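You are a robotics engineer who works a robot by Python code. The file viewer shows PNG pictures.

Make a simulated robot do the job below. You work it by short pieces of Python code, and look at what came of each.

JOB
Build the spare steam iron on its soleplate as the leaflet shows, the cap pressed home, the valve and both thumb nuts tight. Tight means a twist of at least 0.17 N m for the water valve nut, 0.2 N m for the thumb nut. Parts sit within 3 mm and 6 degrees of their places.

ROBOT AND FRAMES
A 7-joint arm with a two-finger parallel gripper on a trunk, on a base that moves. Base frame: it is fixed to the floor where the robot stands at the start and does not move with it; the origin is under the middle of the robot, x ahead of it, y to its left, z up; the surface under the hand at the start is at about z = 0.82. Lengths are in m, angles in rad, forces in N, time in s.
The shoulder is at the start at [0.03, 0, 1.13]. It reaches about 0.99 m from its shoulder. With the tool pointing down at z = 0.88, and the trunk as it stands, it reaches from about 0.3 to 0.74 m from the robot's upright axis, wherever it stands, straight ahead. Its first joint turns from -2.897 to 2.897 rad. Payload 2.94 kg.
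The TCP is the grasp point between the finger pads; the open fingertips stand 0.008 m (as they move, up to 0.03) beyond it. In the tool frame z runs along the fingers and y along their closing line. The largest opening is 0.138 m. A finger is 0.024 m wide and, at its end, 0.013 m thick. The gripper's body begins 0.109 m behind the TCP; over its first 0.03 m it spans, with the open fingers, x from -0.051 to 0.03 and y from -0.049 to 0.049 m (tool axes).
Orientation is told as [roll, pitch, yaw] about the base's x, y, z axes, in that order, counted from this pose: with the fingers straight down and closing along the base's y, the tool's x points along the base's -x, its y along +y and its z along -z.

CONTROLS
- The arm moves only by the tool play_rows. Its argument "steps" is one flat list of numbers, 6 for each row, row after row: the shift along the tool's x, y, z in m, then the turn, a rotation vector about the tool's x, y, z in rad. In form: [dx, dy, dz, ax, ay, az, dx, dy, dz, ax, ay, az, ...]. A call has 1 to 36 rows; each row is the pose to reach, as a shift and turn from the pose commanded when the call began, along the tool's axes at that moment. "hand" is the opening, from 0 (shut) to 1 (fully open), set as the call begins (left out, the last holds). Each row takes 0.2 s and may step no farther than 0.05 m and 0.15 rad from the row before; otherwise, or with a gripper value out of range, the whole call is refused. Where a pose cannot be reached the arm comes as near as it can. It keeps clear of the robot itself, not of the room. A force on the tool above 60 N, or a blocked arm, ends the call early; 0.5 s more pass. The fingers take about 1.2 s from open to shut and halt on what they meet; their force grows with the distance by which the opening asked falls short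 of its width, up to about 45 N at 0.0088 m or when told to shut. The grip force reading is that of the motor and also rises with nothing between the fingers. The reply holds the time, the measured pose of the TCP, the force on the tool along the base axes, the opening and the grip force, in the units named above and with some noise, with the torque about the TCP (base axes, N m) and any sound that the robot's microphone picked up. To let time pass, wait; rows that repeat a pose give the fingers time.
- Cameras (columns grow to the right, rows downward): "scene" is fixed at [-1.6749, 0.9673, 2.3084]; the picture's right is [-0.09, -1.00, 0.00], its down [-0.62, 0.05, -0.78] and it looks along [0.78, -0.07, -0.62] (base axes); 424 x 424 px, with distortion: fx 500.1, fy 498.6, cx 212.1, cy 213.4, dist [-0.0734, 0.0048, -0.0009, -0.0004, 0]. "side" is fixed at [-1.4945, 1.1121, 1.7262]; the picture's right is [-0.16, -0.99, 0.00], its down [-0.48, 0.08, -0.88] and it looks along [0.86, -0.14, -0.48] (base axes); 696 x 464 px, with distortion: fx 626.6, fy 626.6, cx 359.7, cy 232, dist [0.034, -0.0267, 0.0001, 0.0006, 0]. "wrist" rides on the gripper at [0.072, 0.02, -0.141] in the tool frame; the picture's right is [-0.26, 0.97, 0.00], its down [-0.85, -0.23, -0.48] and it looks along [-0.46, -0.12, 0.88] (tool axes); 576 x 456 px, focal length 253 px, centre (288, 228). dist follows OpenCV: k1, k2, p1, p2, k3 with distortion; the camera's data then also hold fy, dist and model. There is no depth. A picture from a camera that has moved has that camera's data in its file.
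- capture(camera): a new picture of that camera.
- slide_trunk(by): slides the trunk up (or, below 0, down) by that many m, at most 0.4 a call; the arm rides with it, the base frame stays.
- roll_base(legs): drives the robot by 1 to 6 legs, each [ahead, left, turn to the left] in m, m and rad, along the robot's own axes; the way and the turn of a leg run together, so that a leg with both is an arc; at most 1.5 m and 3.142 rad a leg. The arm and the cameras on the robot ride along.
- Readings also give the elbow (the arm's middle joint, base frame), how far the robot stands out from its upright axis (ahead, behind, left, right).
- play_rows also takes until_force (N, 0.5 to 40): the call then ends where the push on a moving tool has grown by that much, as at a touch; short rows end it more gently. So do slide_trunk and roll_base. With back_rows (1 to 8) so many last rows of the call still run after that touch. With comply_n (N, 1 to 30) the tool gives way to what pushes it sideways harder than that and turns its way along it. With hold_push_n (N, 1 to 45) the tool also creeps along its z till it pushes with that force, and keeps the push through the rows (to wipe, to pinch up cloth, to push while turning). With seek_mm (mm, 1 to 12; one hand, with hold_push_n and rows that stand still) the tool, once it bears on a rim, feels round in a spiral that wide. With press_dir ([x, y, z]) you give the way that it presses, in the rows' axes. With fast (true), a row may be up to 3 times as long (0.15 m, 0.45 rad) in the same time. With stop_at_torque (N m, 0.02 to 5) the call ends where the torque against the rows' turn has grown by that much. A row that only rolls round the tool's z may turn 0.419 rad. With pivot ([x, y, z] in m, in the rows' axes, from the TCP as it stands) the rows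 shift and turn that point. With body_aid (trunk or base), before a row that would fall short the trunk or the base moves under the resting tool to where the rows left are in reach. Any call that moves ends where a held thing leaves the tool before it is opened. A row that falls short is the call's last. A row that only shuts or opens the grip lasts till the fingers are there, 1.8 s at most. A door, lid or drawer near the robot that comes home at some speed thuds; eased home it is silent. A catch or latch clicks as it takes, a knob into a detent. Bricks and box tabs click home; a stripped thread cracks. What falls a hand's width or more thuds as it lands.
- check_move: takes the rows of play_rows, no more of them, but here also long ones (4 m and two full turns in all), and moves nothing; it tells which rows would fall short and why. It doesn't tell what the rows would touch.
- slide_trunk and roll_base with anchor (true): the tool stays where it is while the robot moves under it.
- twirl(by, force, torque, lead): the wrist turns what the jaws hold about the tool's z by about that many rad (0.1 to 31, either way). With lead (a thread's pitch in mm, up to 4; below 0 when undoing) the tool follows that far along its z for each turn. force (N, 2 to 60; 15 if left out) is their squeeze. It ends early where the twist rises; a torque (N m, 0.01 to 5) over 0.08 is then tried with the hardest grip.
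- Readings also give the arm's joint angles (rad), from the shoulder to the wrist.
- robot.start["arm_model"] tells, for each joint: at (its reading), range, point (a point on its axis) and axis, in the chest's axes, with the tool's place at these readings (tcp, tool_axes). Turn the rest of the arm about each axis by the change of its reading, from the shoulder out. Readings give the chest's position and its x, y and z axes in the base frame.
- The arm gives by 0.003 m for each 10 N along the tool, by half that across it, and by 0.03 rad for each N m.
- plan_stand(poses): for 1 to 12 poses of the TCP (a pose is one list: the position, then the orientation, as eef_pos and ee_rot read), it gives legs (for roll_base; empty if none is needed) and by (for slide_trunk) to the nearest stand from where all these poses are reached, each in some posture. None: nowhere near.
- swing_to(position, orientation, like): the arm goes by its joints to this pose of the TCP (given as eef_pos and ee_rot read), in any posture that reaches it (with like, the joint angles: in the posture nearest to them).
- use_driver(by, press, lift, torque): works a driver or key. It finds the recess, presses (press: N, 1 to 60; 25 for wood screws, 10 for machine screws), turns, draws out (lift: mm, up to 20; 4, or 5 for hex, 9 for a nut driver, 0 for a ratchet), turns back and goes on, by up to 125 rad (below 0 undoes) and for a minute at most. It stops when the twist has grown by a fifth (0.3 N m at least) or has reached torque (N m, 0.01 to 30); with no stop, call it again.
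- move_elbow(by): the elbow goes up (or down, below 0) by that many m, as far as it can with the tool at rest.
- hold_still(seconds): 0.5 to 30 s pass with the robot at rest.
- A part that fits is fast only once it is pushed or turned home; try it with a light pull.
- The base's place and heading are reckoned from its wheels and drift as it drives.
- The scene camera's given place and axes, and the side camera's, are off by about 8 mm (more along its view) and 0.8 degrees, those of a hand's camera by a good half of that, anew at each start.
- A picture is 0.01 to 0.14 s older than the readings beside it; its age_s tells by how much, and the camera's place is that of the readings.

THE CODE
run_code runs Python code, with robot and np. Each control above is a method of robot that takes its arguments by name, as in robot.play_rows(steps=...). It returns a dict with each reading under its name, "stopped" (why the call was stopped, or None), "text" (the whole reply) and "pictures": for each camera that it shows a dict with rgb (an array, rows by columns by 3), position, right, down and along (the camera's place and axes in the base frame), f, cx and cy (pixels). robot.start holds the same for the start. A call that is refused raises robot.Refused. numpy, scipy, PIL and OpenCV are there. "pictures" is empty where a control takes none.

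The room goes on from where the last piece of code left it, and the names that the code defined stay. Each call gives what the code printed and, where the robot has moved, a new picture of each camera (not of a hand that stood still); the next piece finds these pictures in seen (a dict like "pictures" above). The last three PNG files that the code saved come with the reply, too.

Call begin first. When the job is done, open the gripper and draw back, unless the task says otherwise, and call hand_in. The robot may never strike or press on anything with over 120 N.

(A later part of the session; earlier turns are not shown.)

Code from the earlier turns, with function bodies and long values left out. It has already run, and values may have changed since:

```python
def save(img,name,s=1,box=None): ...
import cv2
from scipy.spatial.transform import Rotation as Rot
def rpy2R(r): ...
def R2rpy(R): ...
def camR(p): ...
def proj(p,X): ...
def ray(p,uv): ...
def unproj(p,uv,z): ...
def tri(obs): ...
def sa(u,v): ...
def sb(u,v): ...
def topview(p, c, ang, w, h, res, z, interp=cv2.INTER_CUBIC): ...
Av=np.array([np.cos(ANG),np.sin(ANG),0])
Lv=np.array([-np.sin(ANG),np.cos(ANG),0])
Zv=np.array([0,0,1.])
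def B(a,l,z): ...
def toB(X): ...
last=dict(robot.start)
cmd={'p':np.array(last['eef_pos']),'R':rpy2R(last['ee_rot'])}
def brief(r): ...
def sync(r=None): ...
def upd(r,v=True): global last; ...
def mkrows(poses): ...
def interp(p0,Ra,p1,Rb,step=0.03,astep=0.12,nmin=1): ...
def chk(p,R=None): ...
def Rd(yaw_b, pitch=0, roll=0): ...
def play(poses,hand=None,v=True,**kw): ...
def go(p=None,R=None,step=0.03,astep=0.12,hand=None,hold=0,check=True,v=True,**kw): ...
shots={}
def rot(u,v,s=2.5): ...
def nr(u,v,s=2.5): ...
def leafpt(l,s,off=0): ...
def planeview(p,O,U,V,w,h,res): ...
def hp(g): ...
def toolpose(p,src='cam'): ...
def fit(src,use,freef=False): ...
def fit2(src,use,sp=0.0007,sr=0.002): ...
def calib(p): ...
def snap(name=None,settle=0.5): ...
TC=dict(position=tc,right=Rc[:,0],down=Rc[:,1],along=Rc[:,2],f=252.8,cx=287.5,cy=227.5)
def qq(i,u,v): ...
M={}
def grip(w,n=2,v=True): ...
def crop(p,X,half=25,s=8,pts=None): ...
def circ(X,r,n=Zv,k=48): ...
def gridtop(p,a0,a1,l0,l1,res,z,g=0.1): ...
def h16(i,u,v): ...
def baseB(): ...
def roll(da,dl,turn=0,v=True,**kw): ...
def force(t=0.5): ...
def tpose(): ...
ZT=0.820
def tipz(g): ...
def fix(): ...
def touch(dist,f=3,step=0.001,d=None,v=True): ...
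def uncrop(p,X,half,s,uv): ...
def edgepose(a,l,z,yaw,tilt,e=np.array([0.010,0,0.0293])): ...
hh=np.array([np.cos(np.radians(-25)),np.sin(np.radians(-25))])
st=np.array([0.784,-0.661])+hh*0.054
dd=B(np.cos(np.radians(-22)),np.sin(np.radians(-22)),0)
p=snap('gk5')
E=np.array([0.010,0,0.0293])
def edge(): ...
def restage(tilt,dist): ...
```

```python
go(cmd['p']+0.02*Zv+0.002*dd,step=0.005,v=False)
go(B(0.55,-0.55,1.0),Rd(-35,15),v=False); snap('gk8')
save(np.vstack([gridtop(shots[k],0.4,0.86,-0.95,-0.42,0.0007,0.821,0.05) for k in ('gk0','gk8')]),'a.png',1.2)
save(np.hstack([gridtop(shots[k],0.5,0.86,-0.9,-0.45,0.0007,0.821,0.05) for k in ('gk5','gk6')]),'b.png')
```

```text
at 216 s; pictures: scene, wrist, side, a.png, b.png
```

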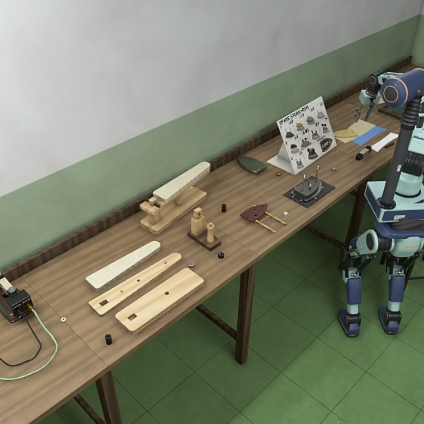

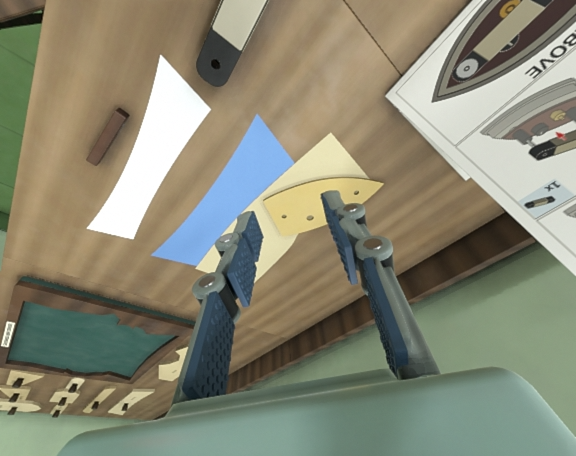

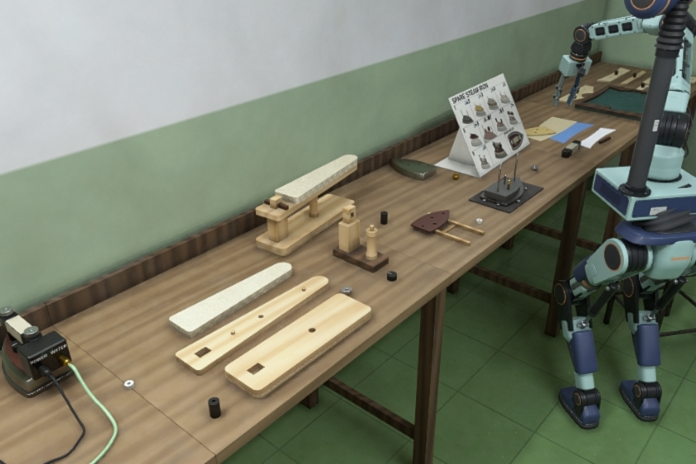

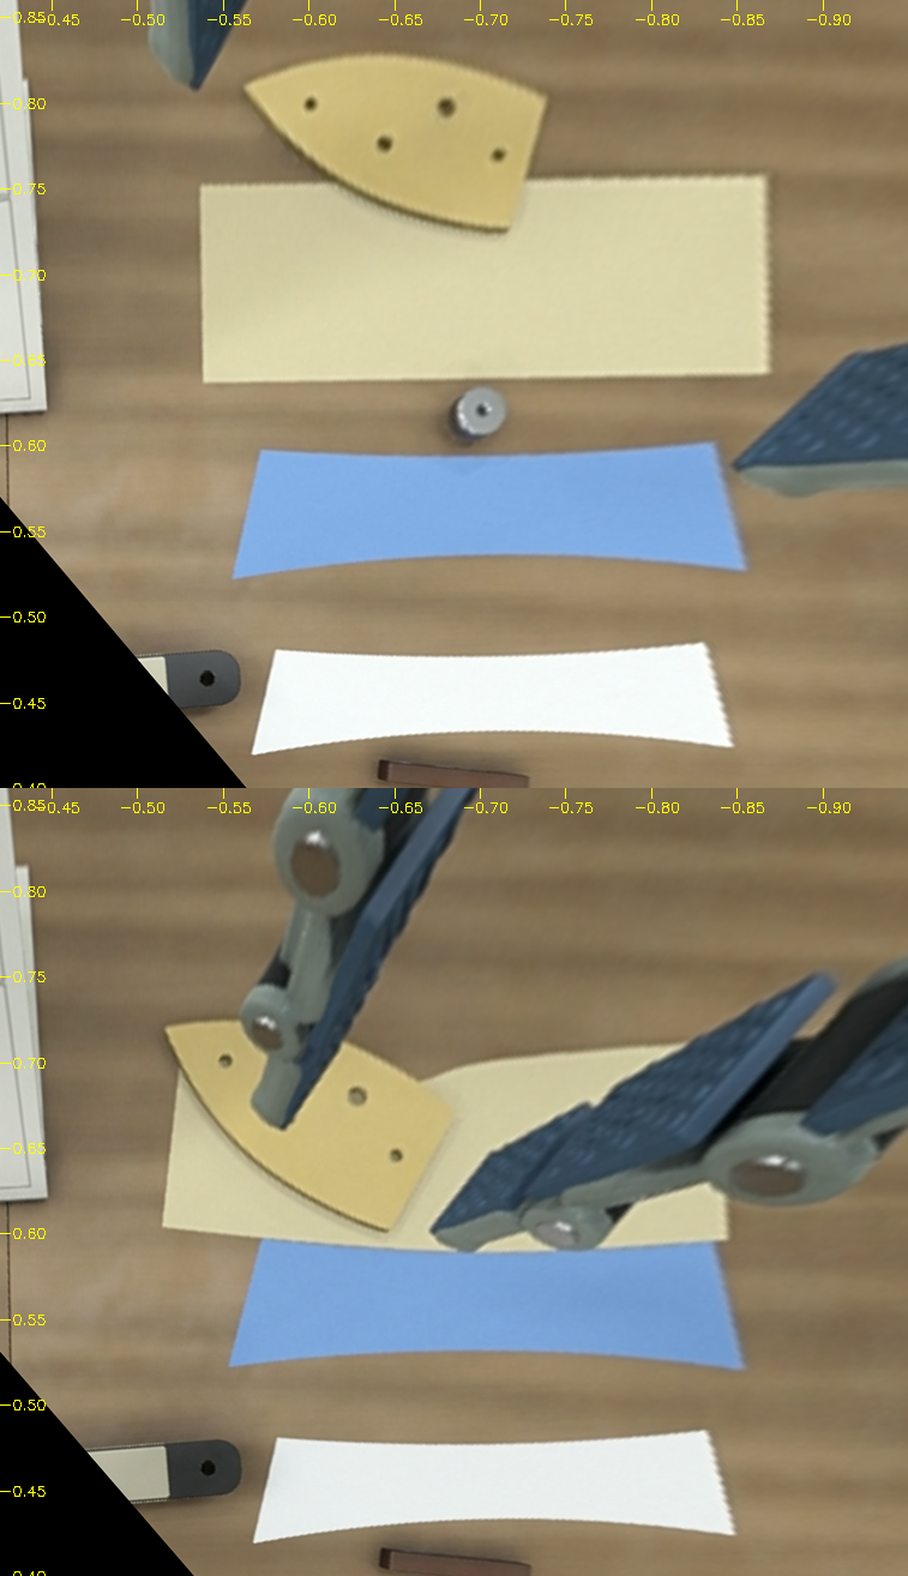

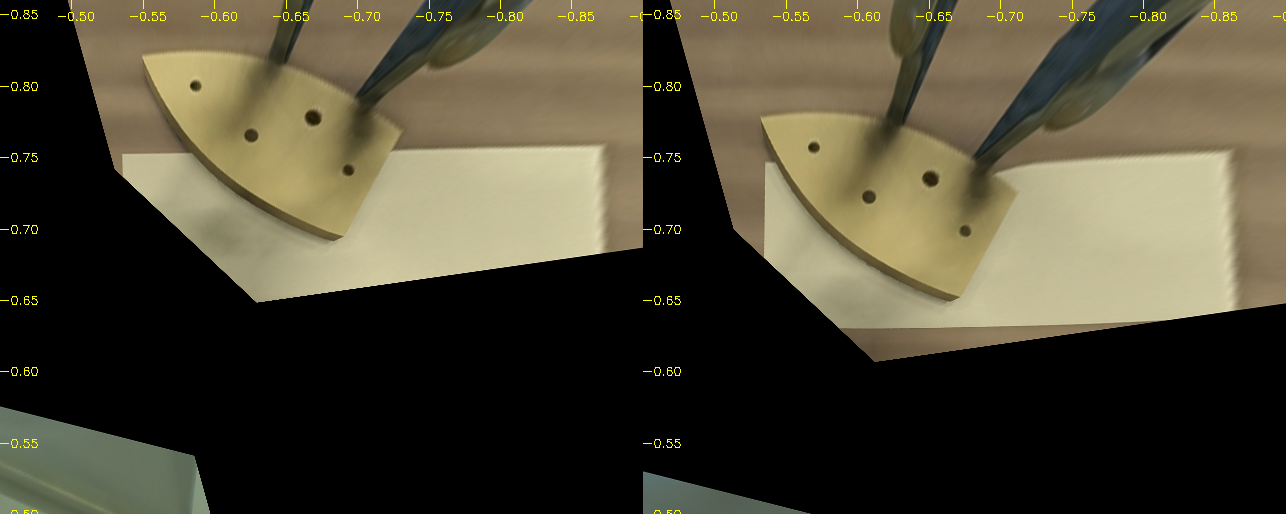

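```python
go(B(0.48,-0.52,1.02),Rd(-35,5),hand=1,v=False)
for i in range(3):
    r=roll(0.016,-0.008)
    if r['stopped'] or r['dt']>1.6: break
force(); fix()
print(chk(B(0.658,-0.622,0.845),Rd(-29,0))[:200])
```

```text
dt 1.00 (array([ 0.0549, -0.1679]), np.float64(-40.17188733853924)) cmd err [-0.0028  0.0007 -0.0011]
t=217.8 B [ 0.4966 -0.5294  1.0203] rpy [-0.005 -0.088  0.088] F [-0.2, 0.1, 0.7] M [0.0, 0.04, -0.03] gap 0.138 gf 0.1 stop: None
dt 1.00 (array([ 0.0728, -0.1782]), np.float64(-39.71352110243459)) cmd err [0.0002 0.0017 0.0014]
t=218.8 B [ 0.5115 -0.5386  1.0187] rpy [-0.005 -0.088  0.088] F [0.9, 0.3, -0.5] M [0.04, 0.01, 0.03] gap 0.138 gf 0.0 stop: None
dt 1.00 (array([ 0.087 , -0.1846]), np.float64(-39.65622532292151)) cmd err [-0.0026  0.0007  0.0005]
t=219.8 B [ 0.5284 -0.5461  1.0189] rpy [-0.005 -0.088  0.088] F [0.4, -0.6, 0.3] M [-0.01, 0.01, 0.0] gap 0.138 gf 0.0 stop: None
every row is in reach
at 220 s; pictures: scene, wrist, side
```

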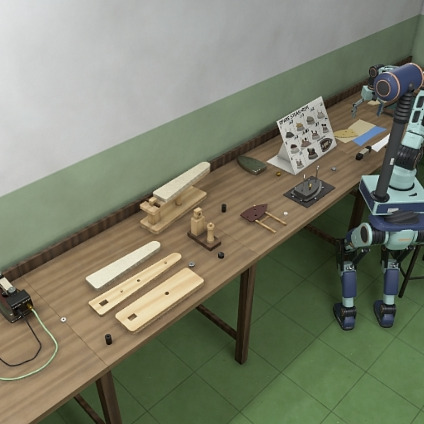

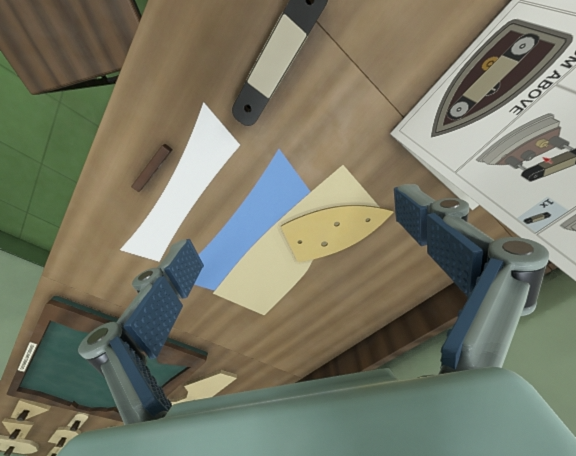

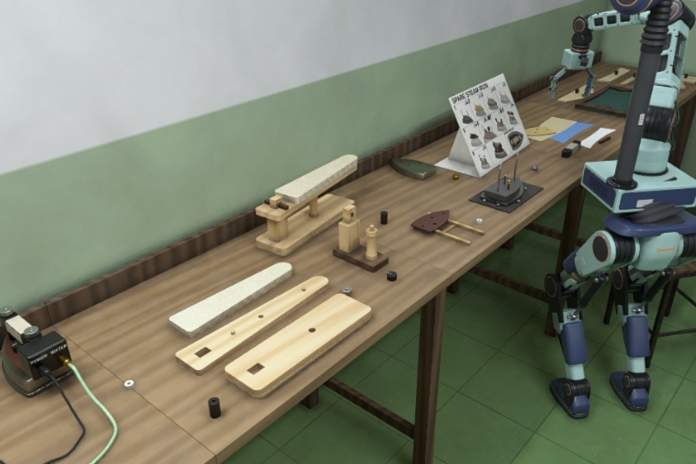

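```python
go(B(0.60,-0.60,0.98),Rd(-119,0),v=False)
go(B(0.655,-0.622,0.90),Rd(-119,0),v=False); p=snap('gk9')
def blob(p,X,r,z=None,dark=True,res=0.0001,n=Zv,show=None):
    # centre of a dark (or bright) round spot near X, in the level plane through X
    w=r*3.6; O=X+Av*w/2+Lv*w/2
    im,_=planeview(p,O,-Lv,-Av,w,w,res); g=im.astype(float).mean(2); g=cv2.GaussianBlur(g,(0,0),2)
    if not dark: g=255-g
    N=g.shape[0]; yy,xx=np.mgrid[:N,:N]; rr=np.hypot(xx-N/2,yy-N/2)*res
    bg=np.median(g[rr>1.55*r]); lo=np.percentile(g[rr<1.3*r],15); m=(g<(bg+lo)/2).astype(np.uint8)
    nl,lab,stt,cen=cv2.connectedComponentsWithStats(m)
    k=max(range(1,nl),key=lambda i:((lab==i)&(rr<1.3*r)).sum())
    cnt=max(cv2.findContours((lab==k).astype(np.uint8),cv2.RETR_EXTERNAL,cv2.CHAIN_APPROX_NONE)[0],key=len)
    hull=cv2.convexHull(cnt); mm=cv2.moments(hull); c=np.array([mm['m10'],mm['m01']])/mm['m00']
    if show is not None:
        im=im.copy(); cv2.polylines(im,[hull],True,(255,0,0)); show.append(cv2.resize(im,(300,300)))
    return O-c[0]*res*Lv-c[1]*res*Av, 2*np.sqrt(mm['m00']/np.pi)*res
save(gridtop(p,0.56,0.76,-0.72,-0.48,0.00025,0.8235,0.02),'a.png')
```

```text
at 225 s; pictures: scene, wrist, side, a.png
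```

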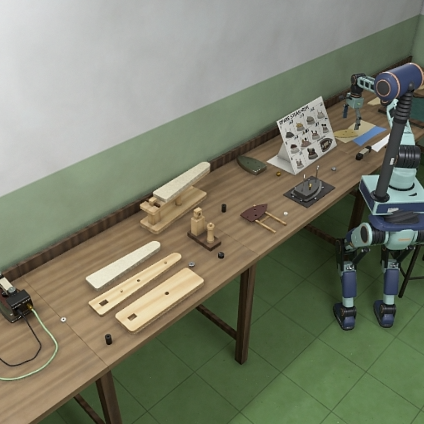

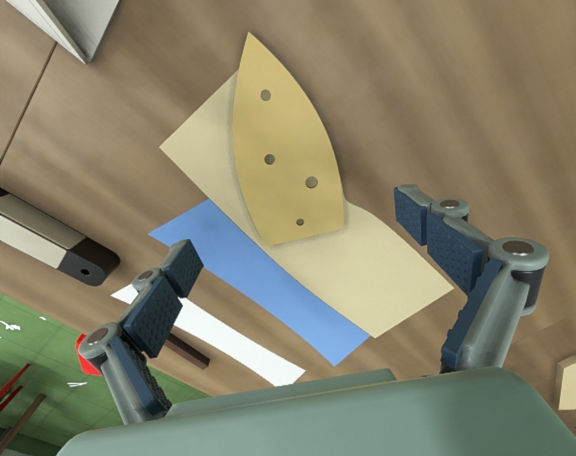

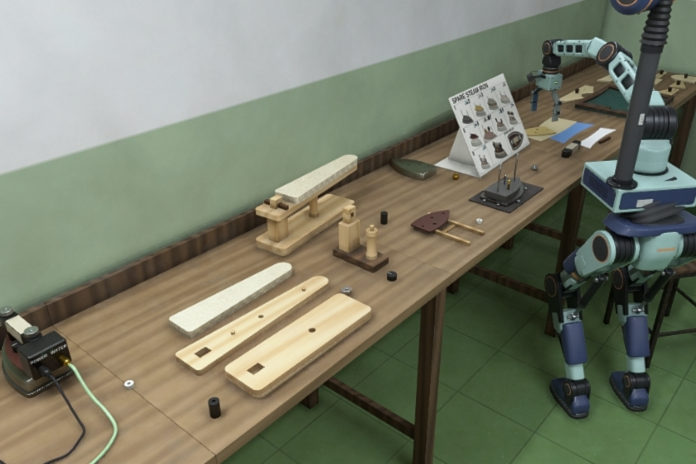

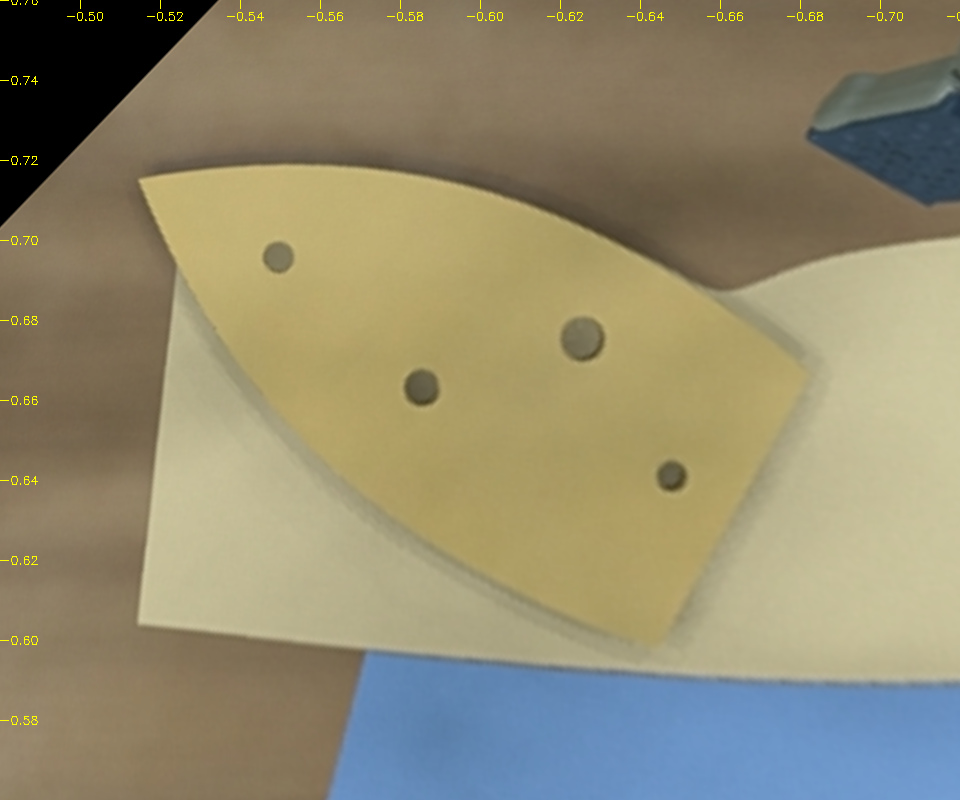

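```python
sh=[]
hs=[blob(p,B(a,l,0.8235),r,show=sh) for a,l,r in [(0.69575,-0.5495,0.0038),(0.641,-0.64775,0.0038),(0.67525,-0.6255,0.0055),(0.66325,-0.58525,0.0045)]]
for X,d in hs: print(toB(X),d)
gN,gH=hs[0][0],hs[1][0]; ax=(gN-gH)/np.linalg.norm(gN-gH); sd=np.cross(Zv,ax); print(np.linalg.norm(gN-gH),[( (X-gH)@ax,(X-gH)@sd) for X,d in hs])
im,_=planeview(p,gH-0.03*ax+0.06*sd,ax,-sd,0.2,0.12,0.0002); im=im.copy()
for s in np.arange(-0.02,0.16,0.02):
    x=int((s+0.03)/0.0002); cv2.line(im,(x,0),(x,20),(255,0,0)); cv2.putText(im,'%.2f'%s,(x-15,35),0,0.4,(255,0,0))
for w in (-0.04,0.04): cv2.line(im,(0,int((0.06-w)/0.0002)),(1000,int((0.06-w)/0.0002)),(255,0,0))
save(im,'a.png',1.5); save(np.hstack(sh),'b.png')
```

```text
[ 0.6957 -0.5495  0.8235] 0.007793580209479527
[ 0.641  -0.6479  0.8235] 0.0075420140984383864
[ 0.6752 -0.6256  0.8235] 0.011154985464220358
[ 0.6631 -0.5853  0.8235] 0.008927041117020456
0.11257780186424805 [(np.float64(0.11257780186424804), np.float64(-3.61034578866711e-19)), (np.float64(0.0), np.float64(0.0)), (np.float64(0.03609790010409951), np.float64(-0.01907212652579046)), (np.float64(0.0654091317596502), np.float64(0.011116251737060823))]
at 225 s; pictures: a.png, b.png
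```

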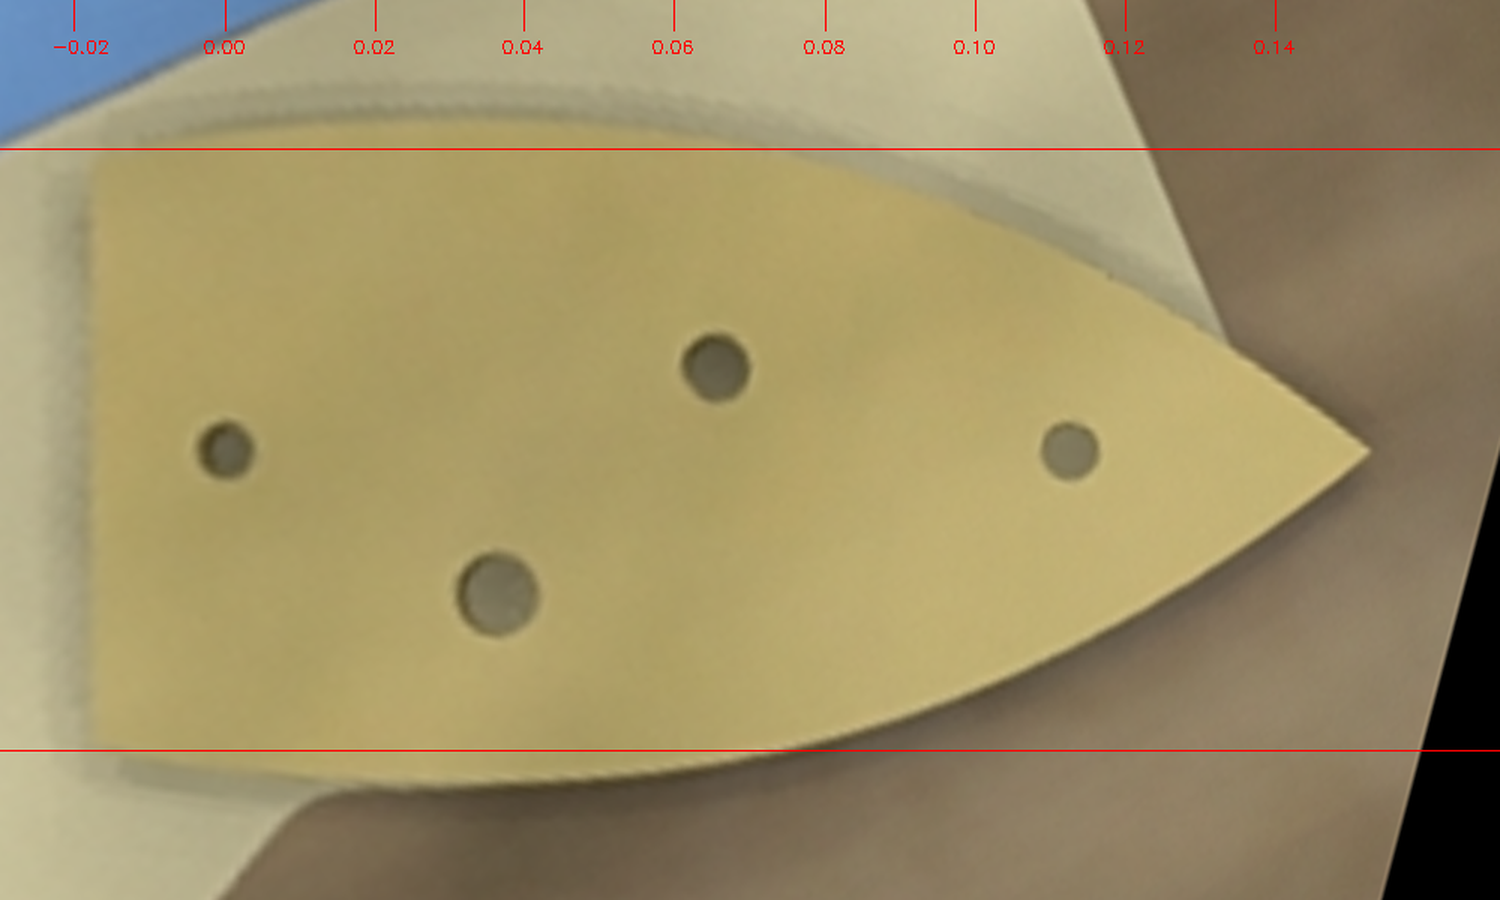

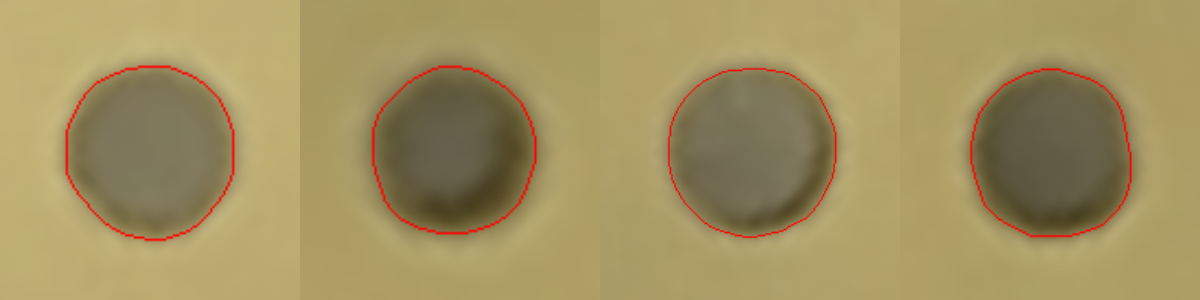

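```python
def yawof(v): return np.degrees(np.arctan2(v@Lv,v@Av))
def moveto(p,R,tol=0.0004,n=2,**kw):
    # go, then correct by the measured pose
    go(p,R,v=False,**kw)
    for i in range(n):
        force(); fix(); e=p-cmd['p']; ea=Rot.from_matrix(R@cmd['R'].T).magnitude()
        if np.linalg.norm(e)<tol and ea<0.003: break
        go(p,R,v=False)
gp=gH+0.036*ax; R=Rd(yawof(-ax))
grip(0.096,v=False)
moveto(np.array([gp[0],gp[1],ZT+tipz(0.096)+0.008]),R); p=snap()
h1=blob(p,gN,0.0038)[0];h2=blob(p,gH,0.0038)[0]
print('holes in tool',p['tR'].T@(h1-p['tp']),p['tR'].T@(h2-p['tp']))
save(p['rgb'],'a.png',2)
```

```text
holes in tool [ 0.0773 -0.0007  0.0274] [-0.0351 -0.0004  0.0268]
at 229 s; pictures: scene, wrist, side, a.png
```

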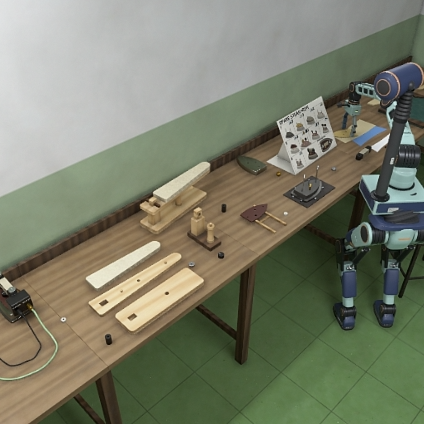

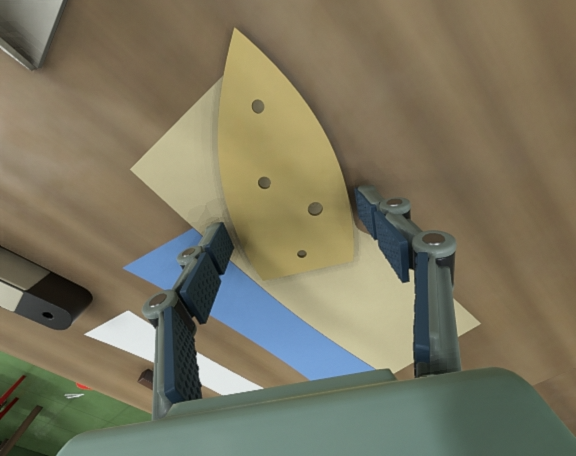

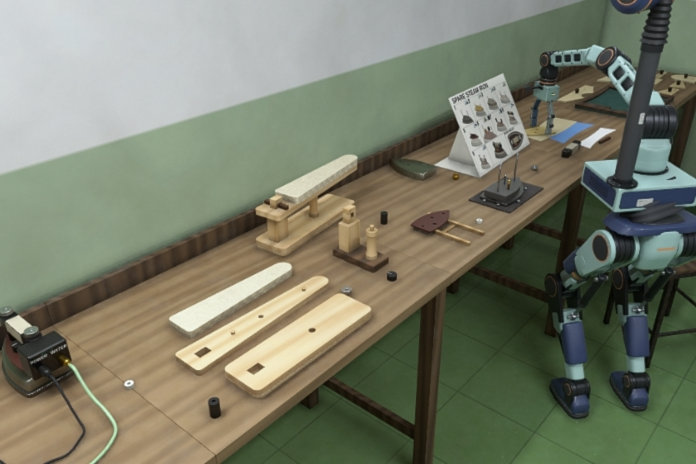

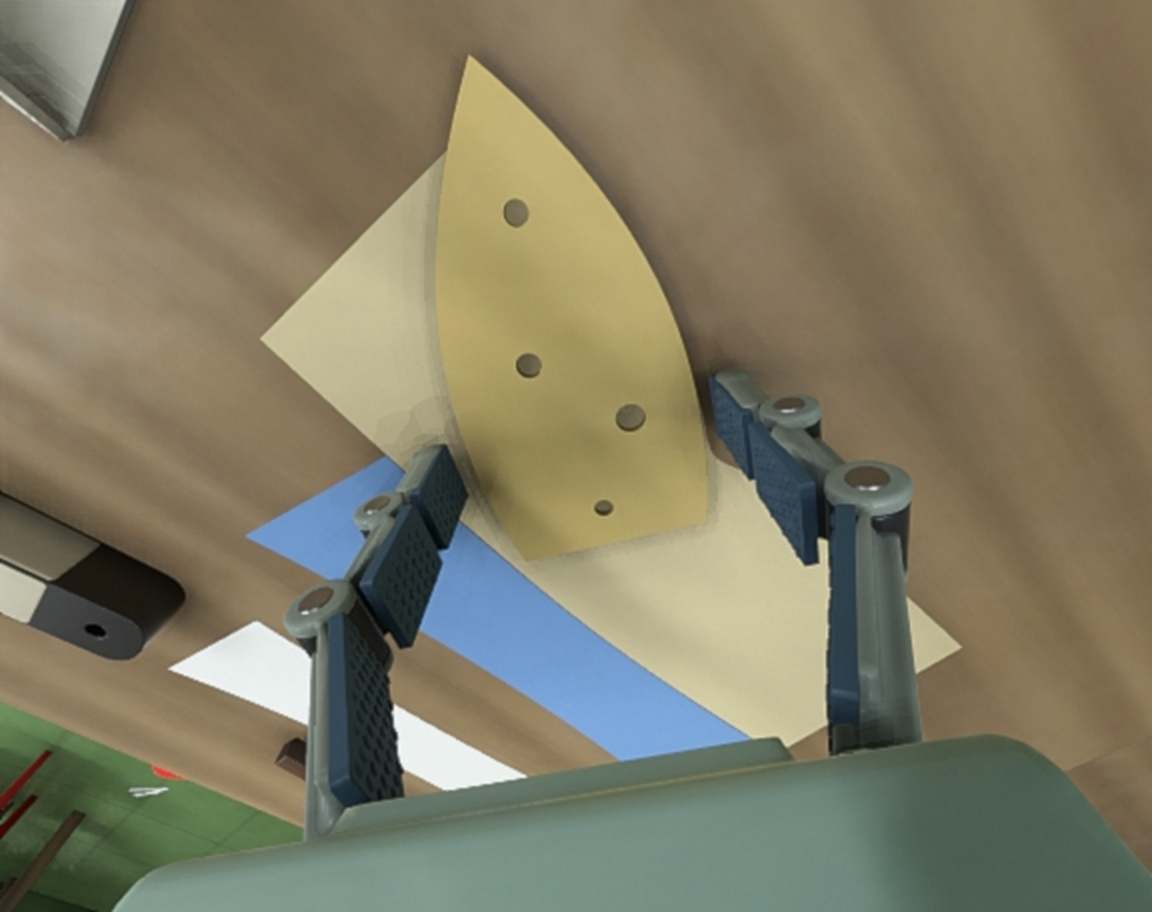

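```python
touch(0.012,step=0.0007)
go(cmd['p']+0.0011*Zv,v=False); print(force(),toB(tpose()[0]))
grip(0.080,n=3); snap('gk10')
go(cmd['p']+0.015*Zv,step=0.003); p=snap('gk11')
save(np.hstack([shots['gk10']['rgb'],shots['gk11']['rgb']]),'a.png',1.6)
```

```text
TOUCH stopped in row 16: the force on the tool at [ 0.6585 -0.6186  0.8451] F [-0.2, -0.3, 1.4] M [-0.03, 0.01, -0.01] gap 0.0961 []
[ 0.1  -0.15  0.06] [ 0.6577 -0.6185  0.8452]
t=235.2 B [ 0.6565 -0.6168  0.8473] rpy [-0.002 -0.004 -1.384] F [0.0, 0.3, 2.2] M [0.01, 0.02, 0.03] gap 0.0875 gf 34.6 stop: None
   > mean force: [-0.17, -0.26, 1.57]
   > joints allow a turn about the tool's z of: [1.571, -4.712]
t=237.4 B [ 0.6586 -0.6182  0.8619] rpy [-0.002 -0.004 -1.383] F [0.2, -0.3, -0.3] M [-0.05, 0.03, -0.03] gap 0.0875 gf 35.1 stop: None
   > joints allow a turn about the tool's z of: [1.571, -4.712]
at 238 s; pictures: scene, wrist, side, a.png
```

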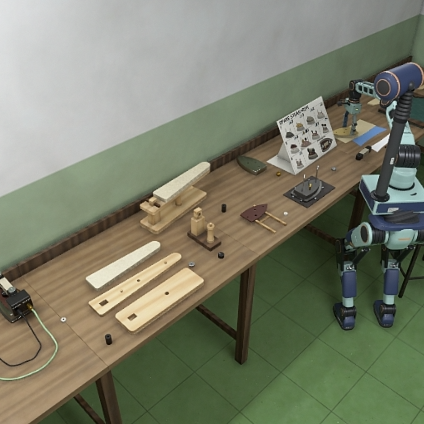

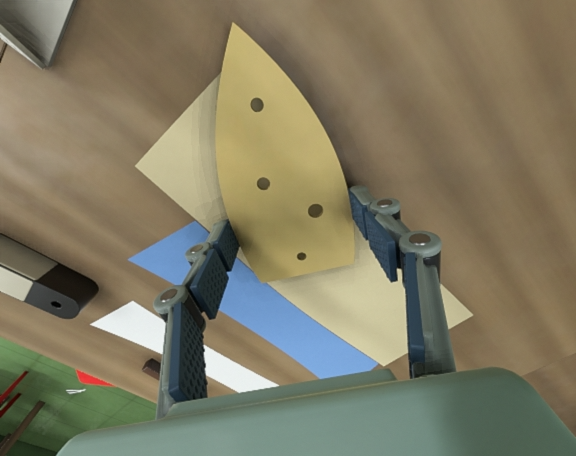

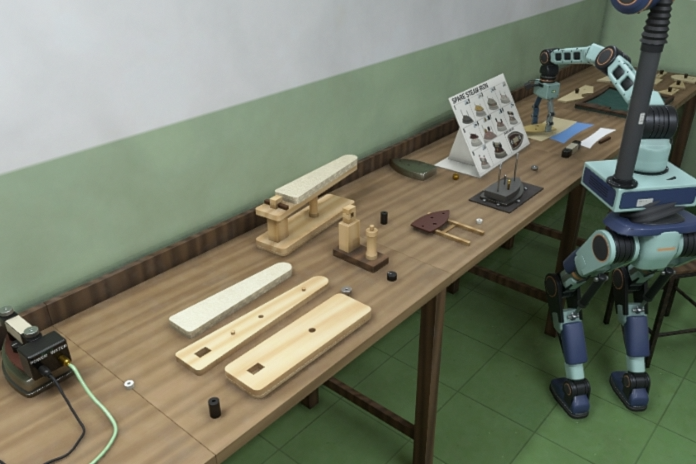

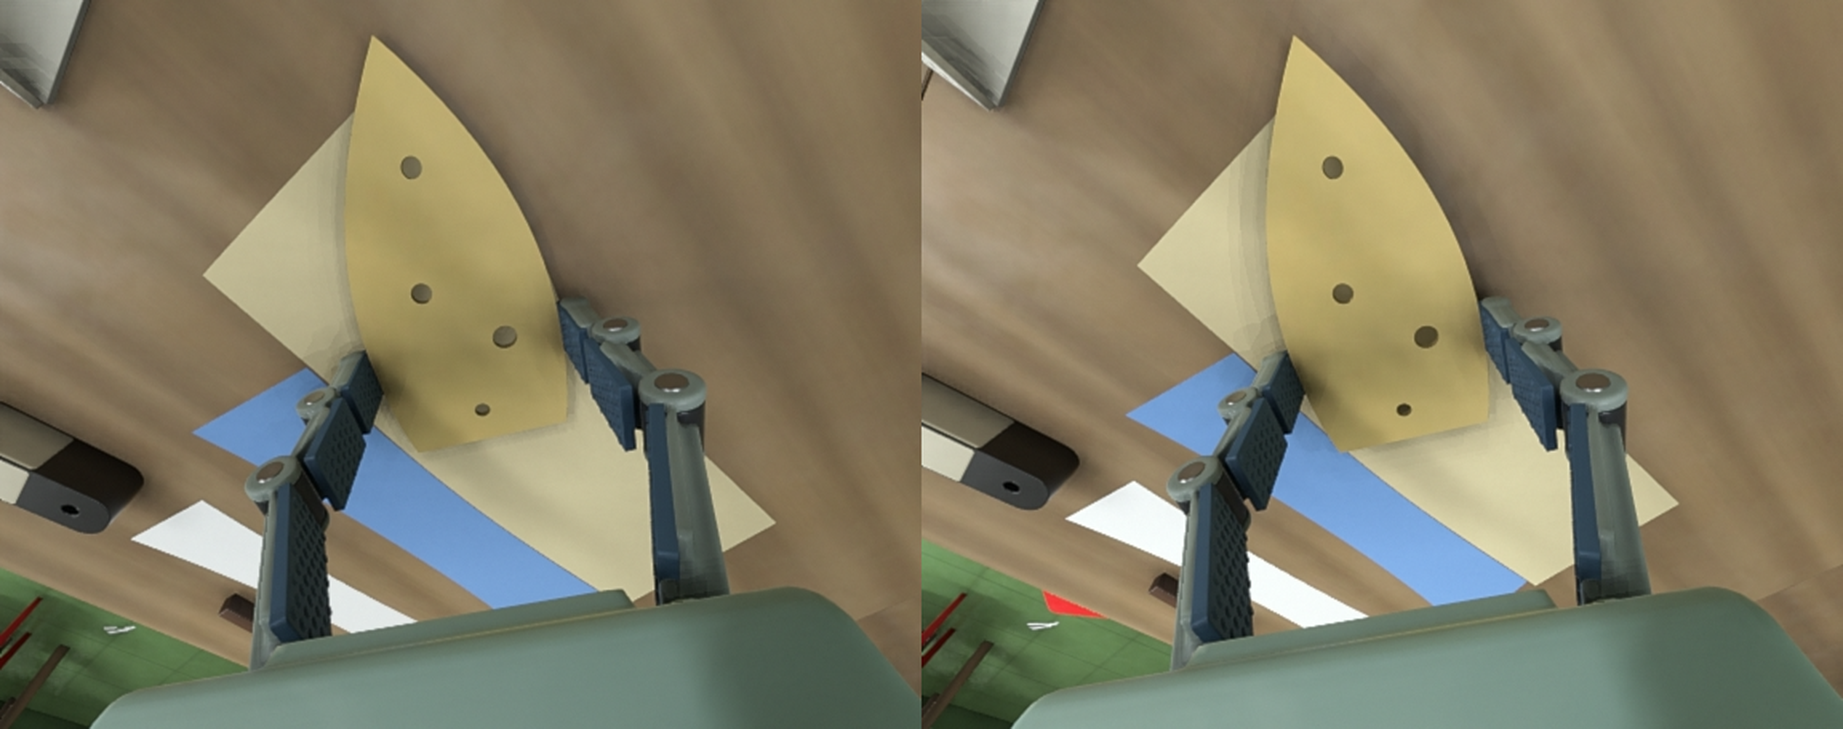

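```python
def intool(p):
    q=dict(TC); q['rgb']=p['rgb']; return q
def holes_tool(p,guess,rs,dark=True,show=None):
    q=intool(p); return [blob(q,np.array(g,float),r,dark=dark,show=show) for g,r in zip(guess,rs)]
zt=0.0225
G=[(0.0773,-0.0005,zt),(-0.0351,-0.0003,zt),(0.001,0.0187,zt),(0.030,-0.0115,zt)]
for k in ('gk10','gk11'):
    hs=holes_tool(shots[k],G,[0.0038,0.0038,0.0055,0.0045]); print([h[0] for h in hs],np.linalg.norm(hs[0][0]-hs[1][0]))
go(B(0.58,-0.58,0.92),step=0.015,v=False)
go(B(0.48,-0.45,1.02),step=0.02,v=False)
go(B(0.47,-0.30,1.03),Rd(-15),step=0.02,astep=0.1,v=False)
go(B(0.47,-0.10,1.03),Rd(90),step=0.02,astep=0.1,v=False)
go(B(0.515,0.068,1.03),step=0.02,v=False)
go(B(0.515,0.068,0.99),step=0.01); p=snap('ins0')
save(p['rgb'],'a.png',2)
save(np.hstack([crop(p,M[n]+0.003*Zv,25,10,[M[n]+0.003*Zv]) for n in ('rodN','rodH')]),'b.png')
```

```text
[array([ 0.0783, -0.0004,  0.0225]), array([-0.0344, -0.0007,  0.0225]), array([0.0016, 0.0185, 0.0225]), array([ 0.031 , -0.0117,  0.0225])] 0.11271766708993454
[array([ 0.0783, -0.0003,  0.0225]), array([-0.0342, -0.0006,  0.0225]), array([0.0018, 0.0185, 0.0225]), array([ 0.031 , -0.0116,  0.0225])] 0.11254827448311856
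t=254.2 B [0.5126 0.069  0.9883] rpy [0.001 0.002 2.264] F [-0.2, 0.1, -0.5] M [-0.02, 0.0, 0.0] gap 0.0875 gf 34.6 stop: None
   > joints allow a turn about the tool's z of: [3.84, -2.967]
at 255 s; pictures: scene, wrist, side, a.png, b.png
```

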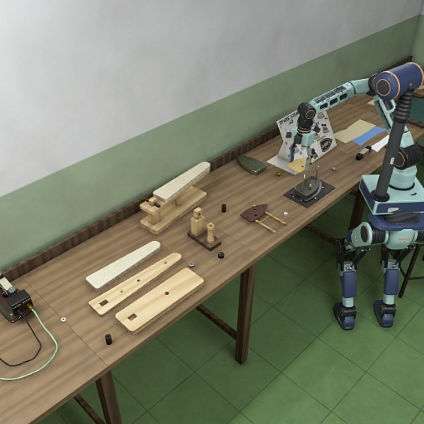

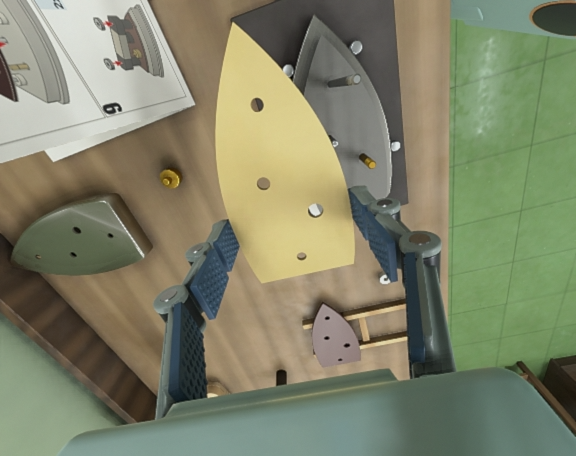

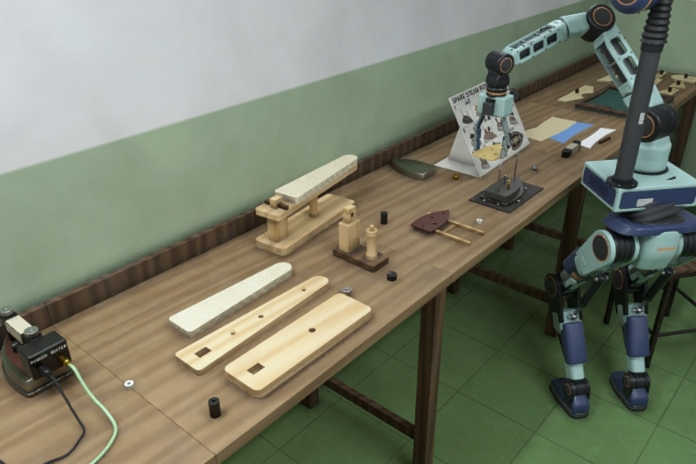

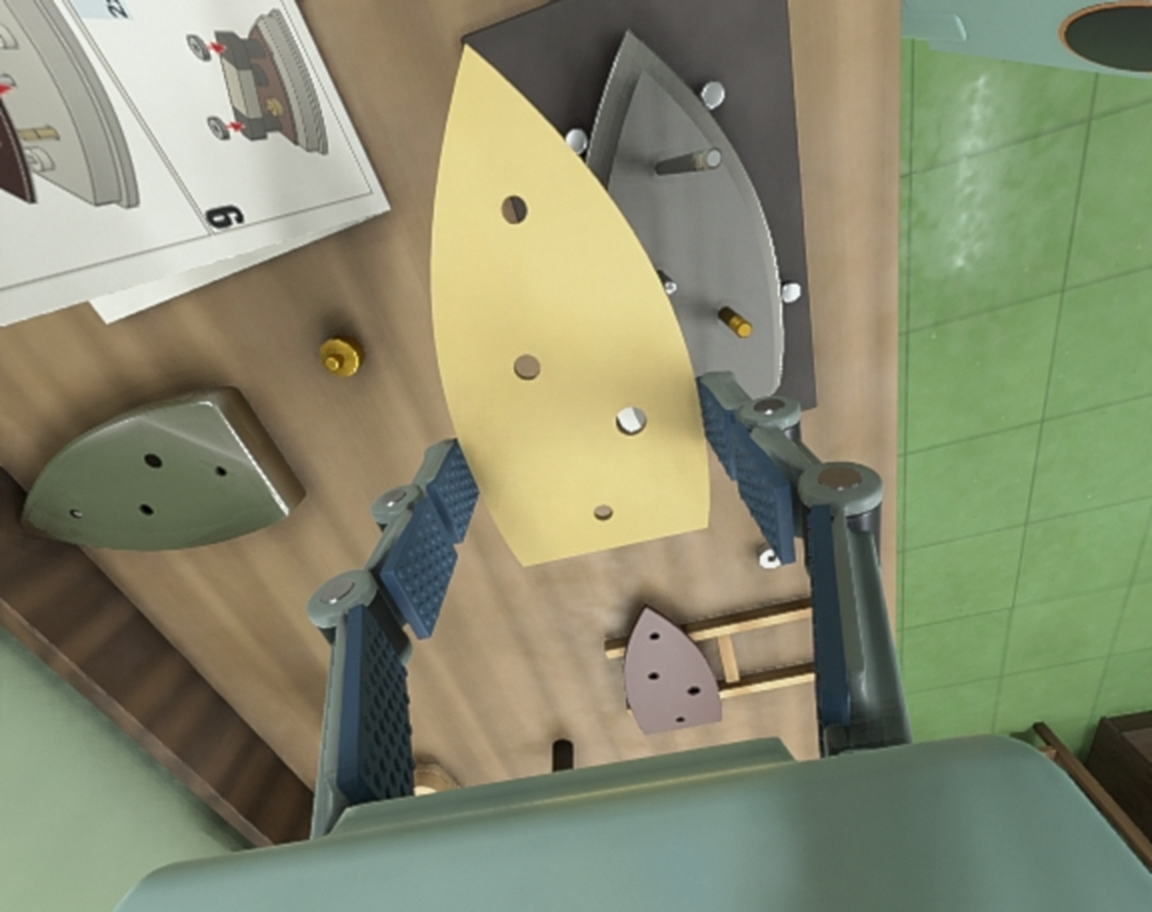

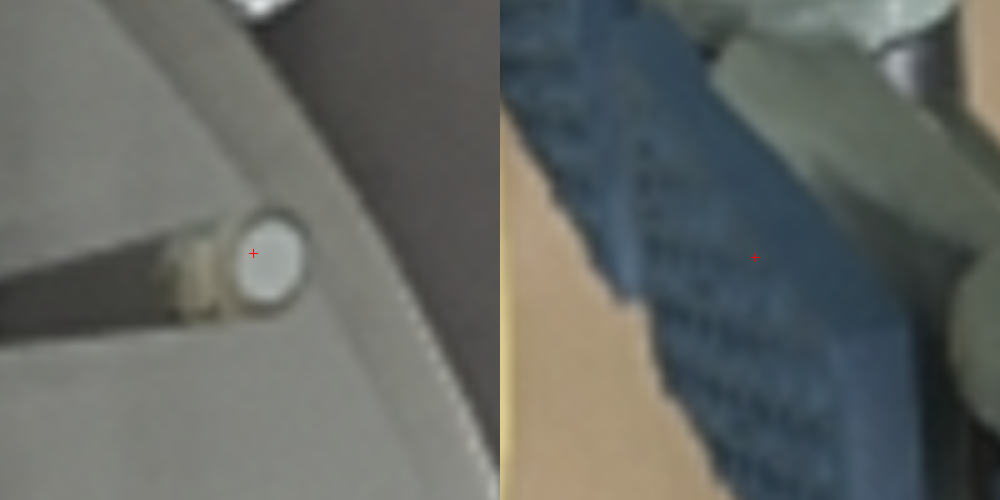

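```python
o={'rodN':[('rod0',(186,220)),('rod1',(131,218))],'rodH':[('rod0',(234,221)),('rod1',(198,209))],'brass':[('rod0',(210,199)),('rod1',(194,182))],'stem':[('rod0',(209,209)),('rod1',(196,196))]}
T={}
for n in o:
    ob=[(shots[k],uncrop(shots[k],M[n],25,8,uv)) for k,uv in o[n]]
    T[n],e=tri(ob); print(n,toB(T[n]),e)
print(np.linalg.norm(T['rodN']-T['rodH']))
for k in (0,1):
    for z in (0.956,0.958,0.96):
        P2=[unproj(shots['rod%d'%k],uncrop(shots['rod%d'%k],M[n],25,8,o[n][k][1]),z) for n in ('rodN','rodH')]; print(k,z,np.linalg.norm(P2[0]-P2[1]),yawof(P2[0]-P2[1]))
go(B(0.408,0.035,0.995),step=0.01,v=False); p=snap('ins1')
save(p['rgb'],'a.png',2)
save(np.hstack([crop(p,T[n],25,10,[T[n]]) for n in ('rodN','rodH')]),'b.png')
```

```text
rodN [ 0.4524 -0.0084  0.9587] [array([-0.3, -1. ]), array([0.4, 0.9])]
rodH [0.4509 0.1036 0.9579] [array([-0. , -1.4]), array([0.3, 1.2])]
brass [0.4321 0.0673 0.8933] [array([-0.1, -1.1]), array([0.3, 1. ])]
stem [0.4627 0.0389 0.892 ] [array([-0.2, -0.9]), array([0.3, 0.8])]
0.11203343131930518
0 0.956 0.11434865712694994 -89.19685713943106
0 0.958 0.11224312508576172 -89.19685713943106
0 0.96 0.11013759304457355 -89.19685713943106
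1 0.956 0.11468554484938938 -89.11492012843212
1 0.958 0.11258185470569515 -89.11492012843212
1 0.96 0.11047816456200085 -89.11492012843209
at 258 s; pictures: scene, wrist, side, a.png, b.png
```

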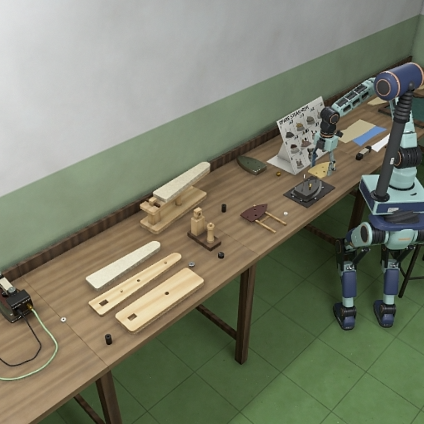

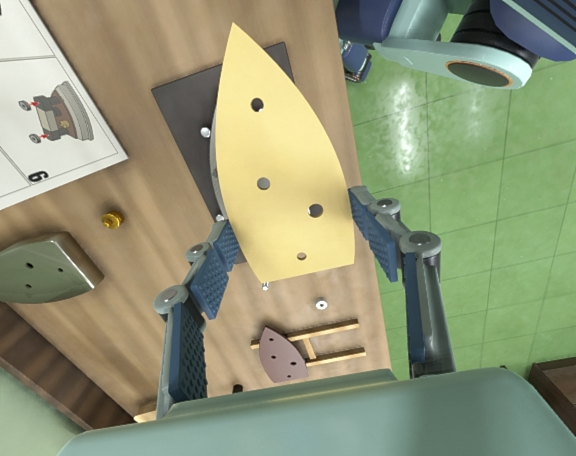

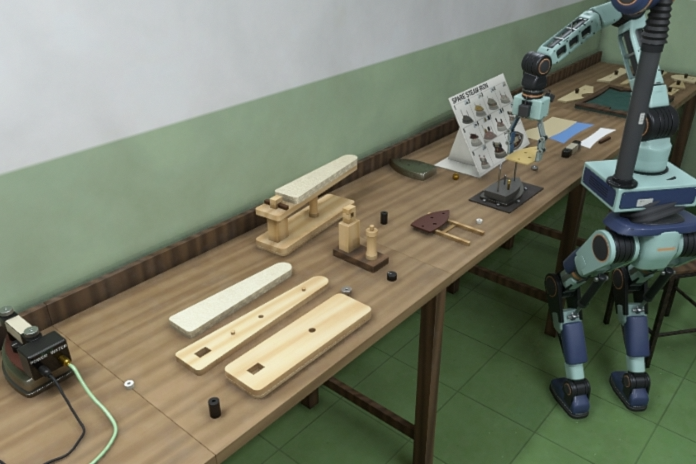

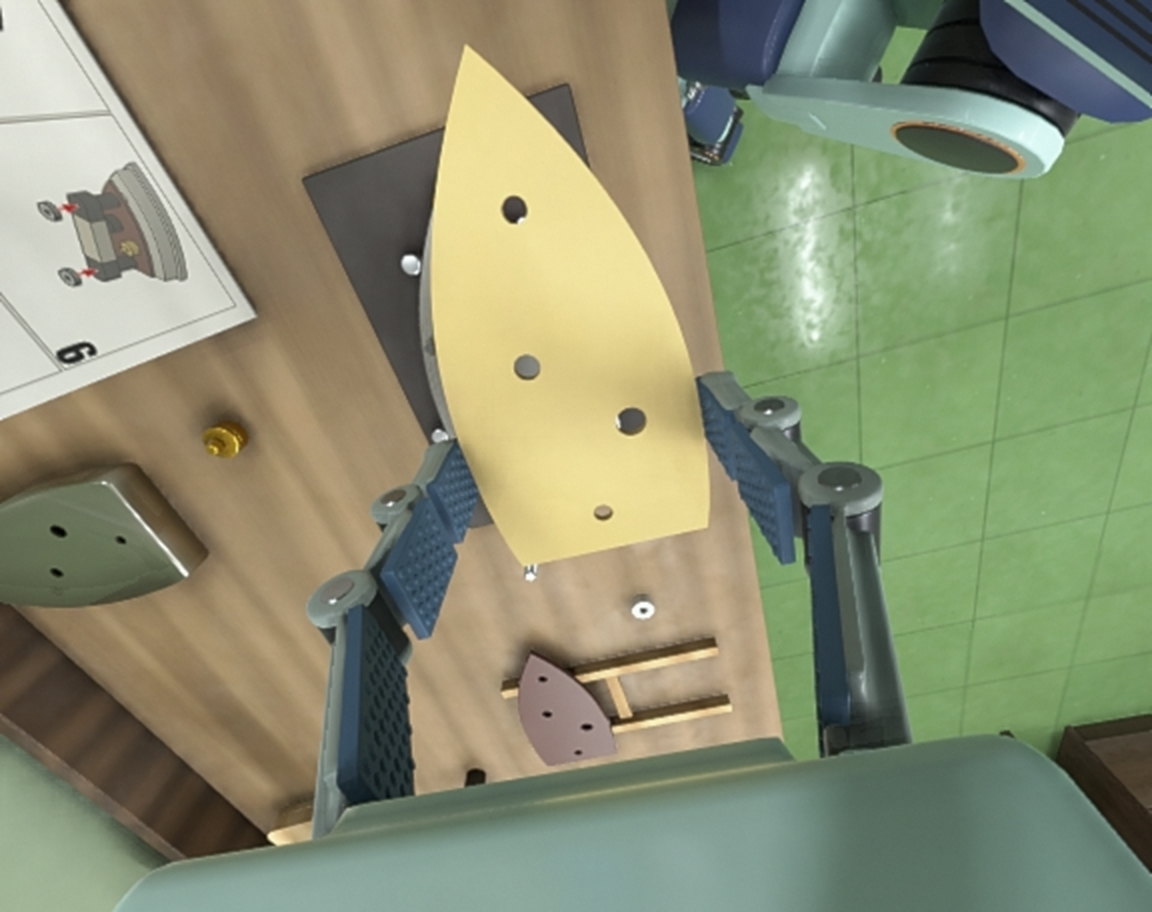

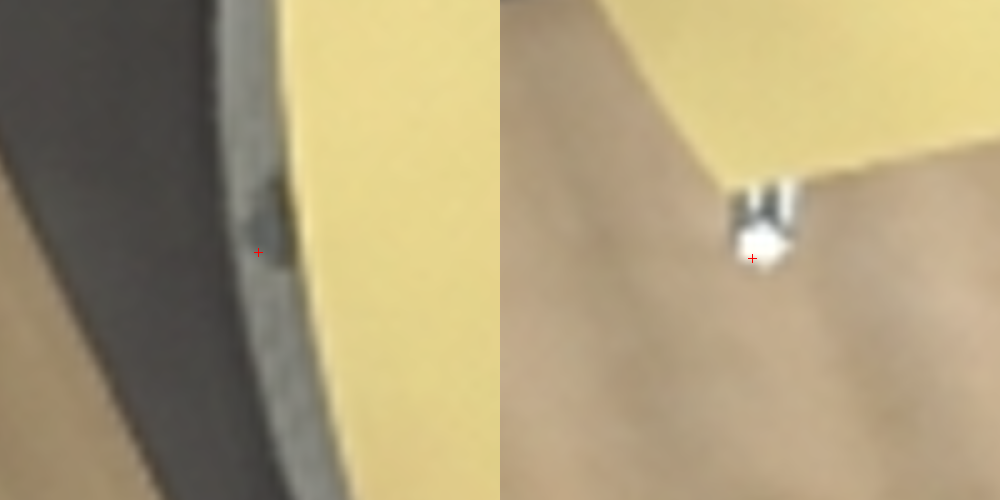

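```python
ZR=0.958
rN=unproj(shots['ins0'],uncrop(shots['ins0'],M['rodN']+0.003*Zv,25,10,(268,261)),ZR)
rH=unproj(shots['ins1'],uncrop(shots['ins1'],T['rodH'],25,10,(263,247)),ZR)
print(toB(rN),toB(rH),np.linalg.norm(rN-rH),yawof(rN-rH))
def align(hN,hH,rN,rH,z):
    # tool pose (level) that puts the tool-frame holes over the rods, with the holes' mean at height z
    R=Rd(0); a=yawof(rN-rH)-yawof(R@(hN-hH)); R=Rd(a)
    m=(rN+rH)/2; m=np.array([m[0],m[1],z]); return m-R@(hN+hH)/2,R
hs=holes_tool(shots['ins0'],G[:2],[0.0038]*2); hN,hH=hs[0][0],hs[1][0]; print(hN,hH)
hN,hH=np.array([0.0783,-0.0003,0.0225]),np.array([-0.0342,-0.0006,0.0225])
ax=B(np.cos(np.radians(-89.15)),np.sin(np.radians(-89.15)),0); m=(rN+rH)/2; rN=m+ax*0.05625; rH=m-ax*0.05625
pt,R=align(hN,hH,rN,rH,ZR+0.0055)
go(pt+0.008*Zv,R,step=0.01,v=False); moveto(pt,R,step=0.003); p=snap('ins2'); print(toB(p['tp']),toB(pt))
def look(p,hs,rods,r=0.0038,half=14,s=22):
    top=[];bot=[]
    for h,rd in zip(hs,rods):
        X=p['tp']+p['tR']@h
        top.append(crop(p,X,half,s)); bot.append(crop(p,X,half,s,[circ(X,r),circ(np.array([X[0],X[1],rd[2]]),0.0022),X]))
    return np.vstack([np.hstack(top),np.hstack(bot)])
save(look(p,[hN,hH],[rN,rH]),'a.png')
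```

```text
[ 0.4529 -0.0079  0.958 ] [0.4495 0.1026 0.958 ] 0.11056086931265977 -88.235289523923
[ 0.0783 -0.0002  0.0225] [-0.0347 -0.0006  0.0225]
[0.4512 0.07   0.9854] [0.4504 0.0694 0.986 ]
at 263 s; pictures: scene, wrist, side, a.png
```

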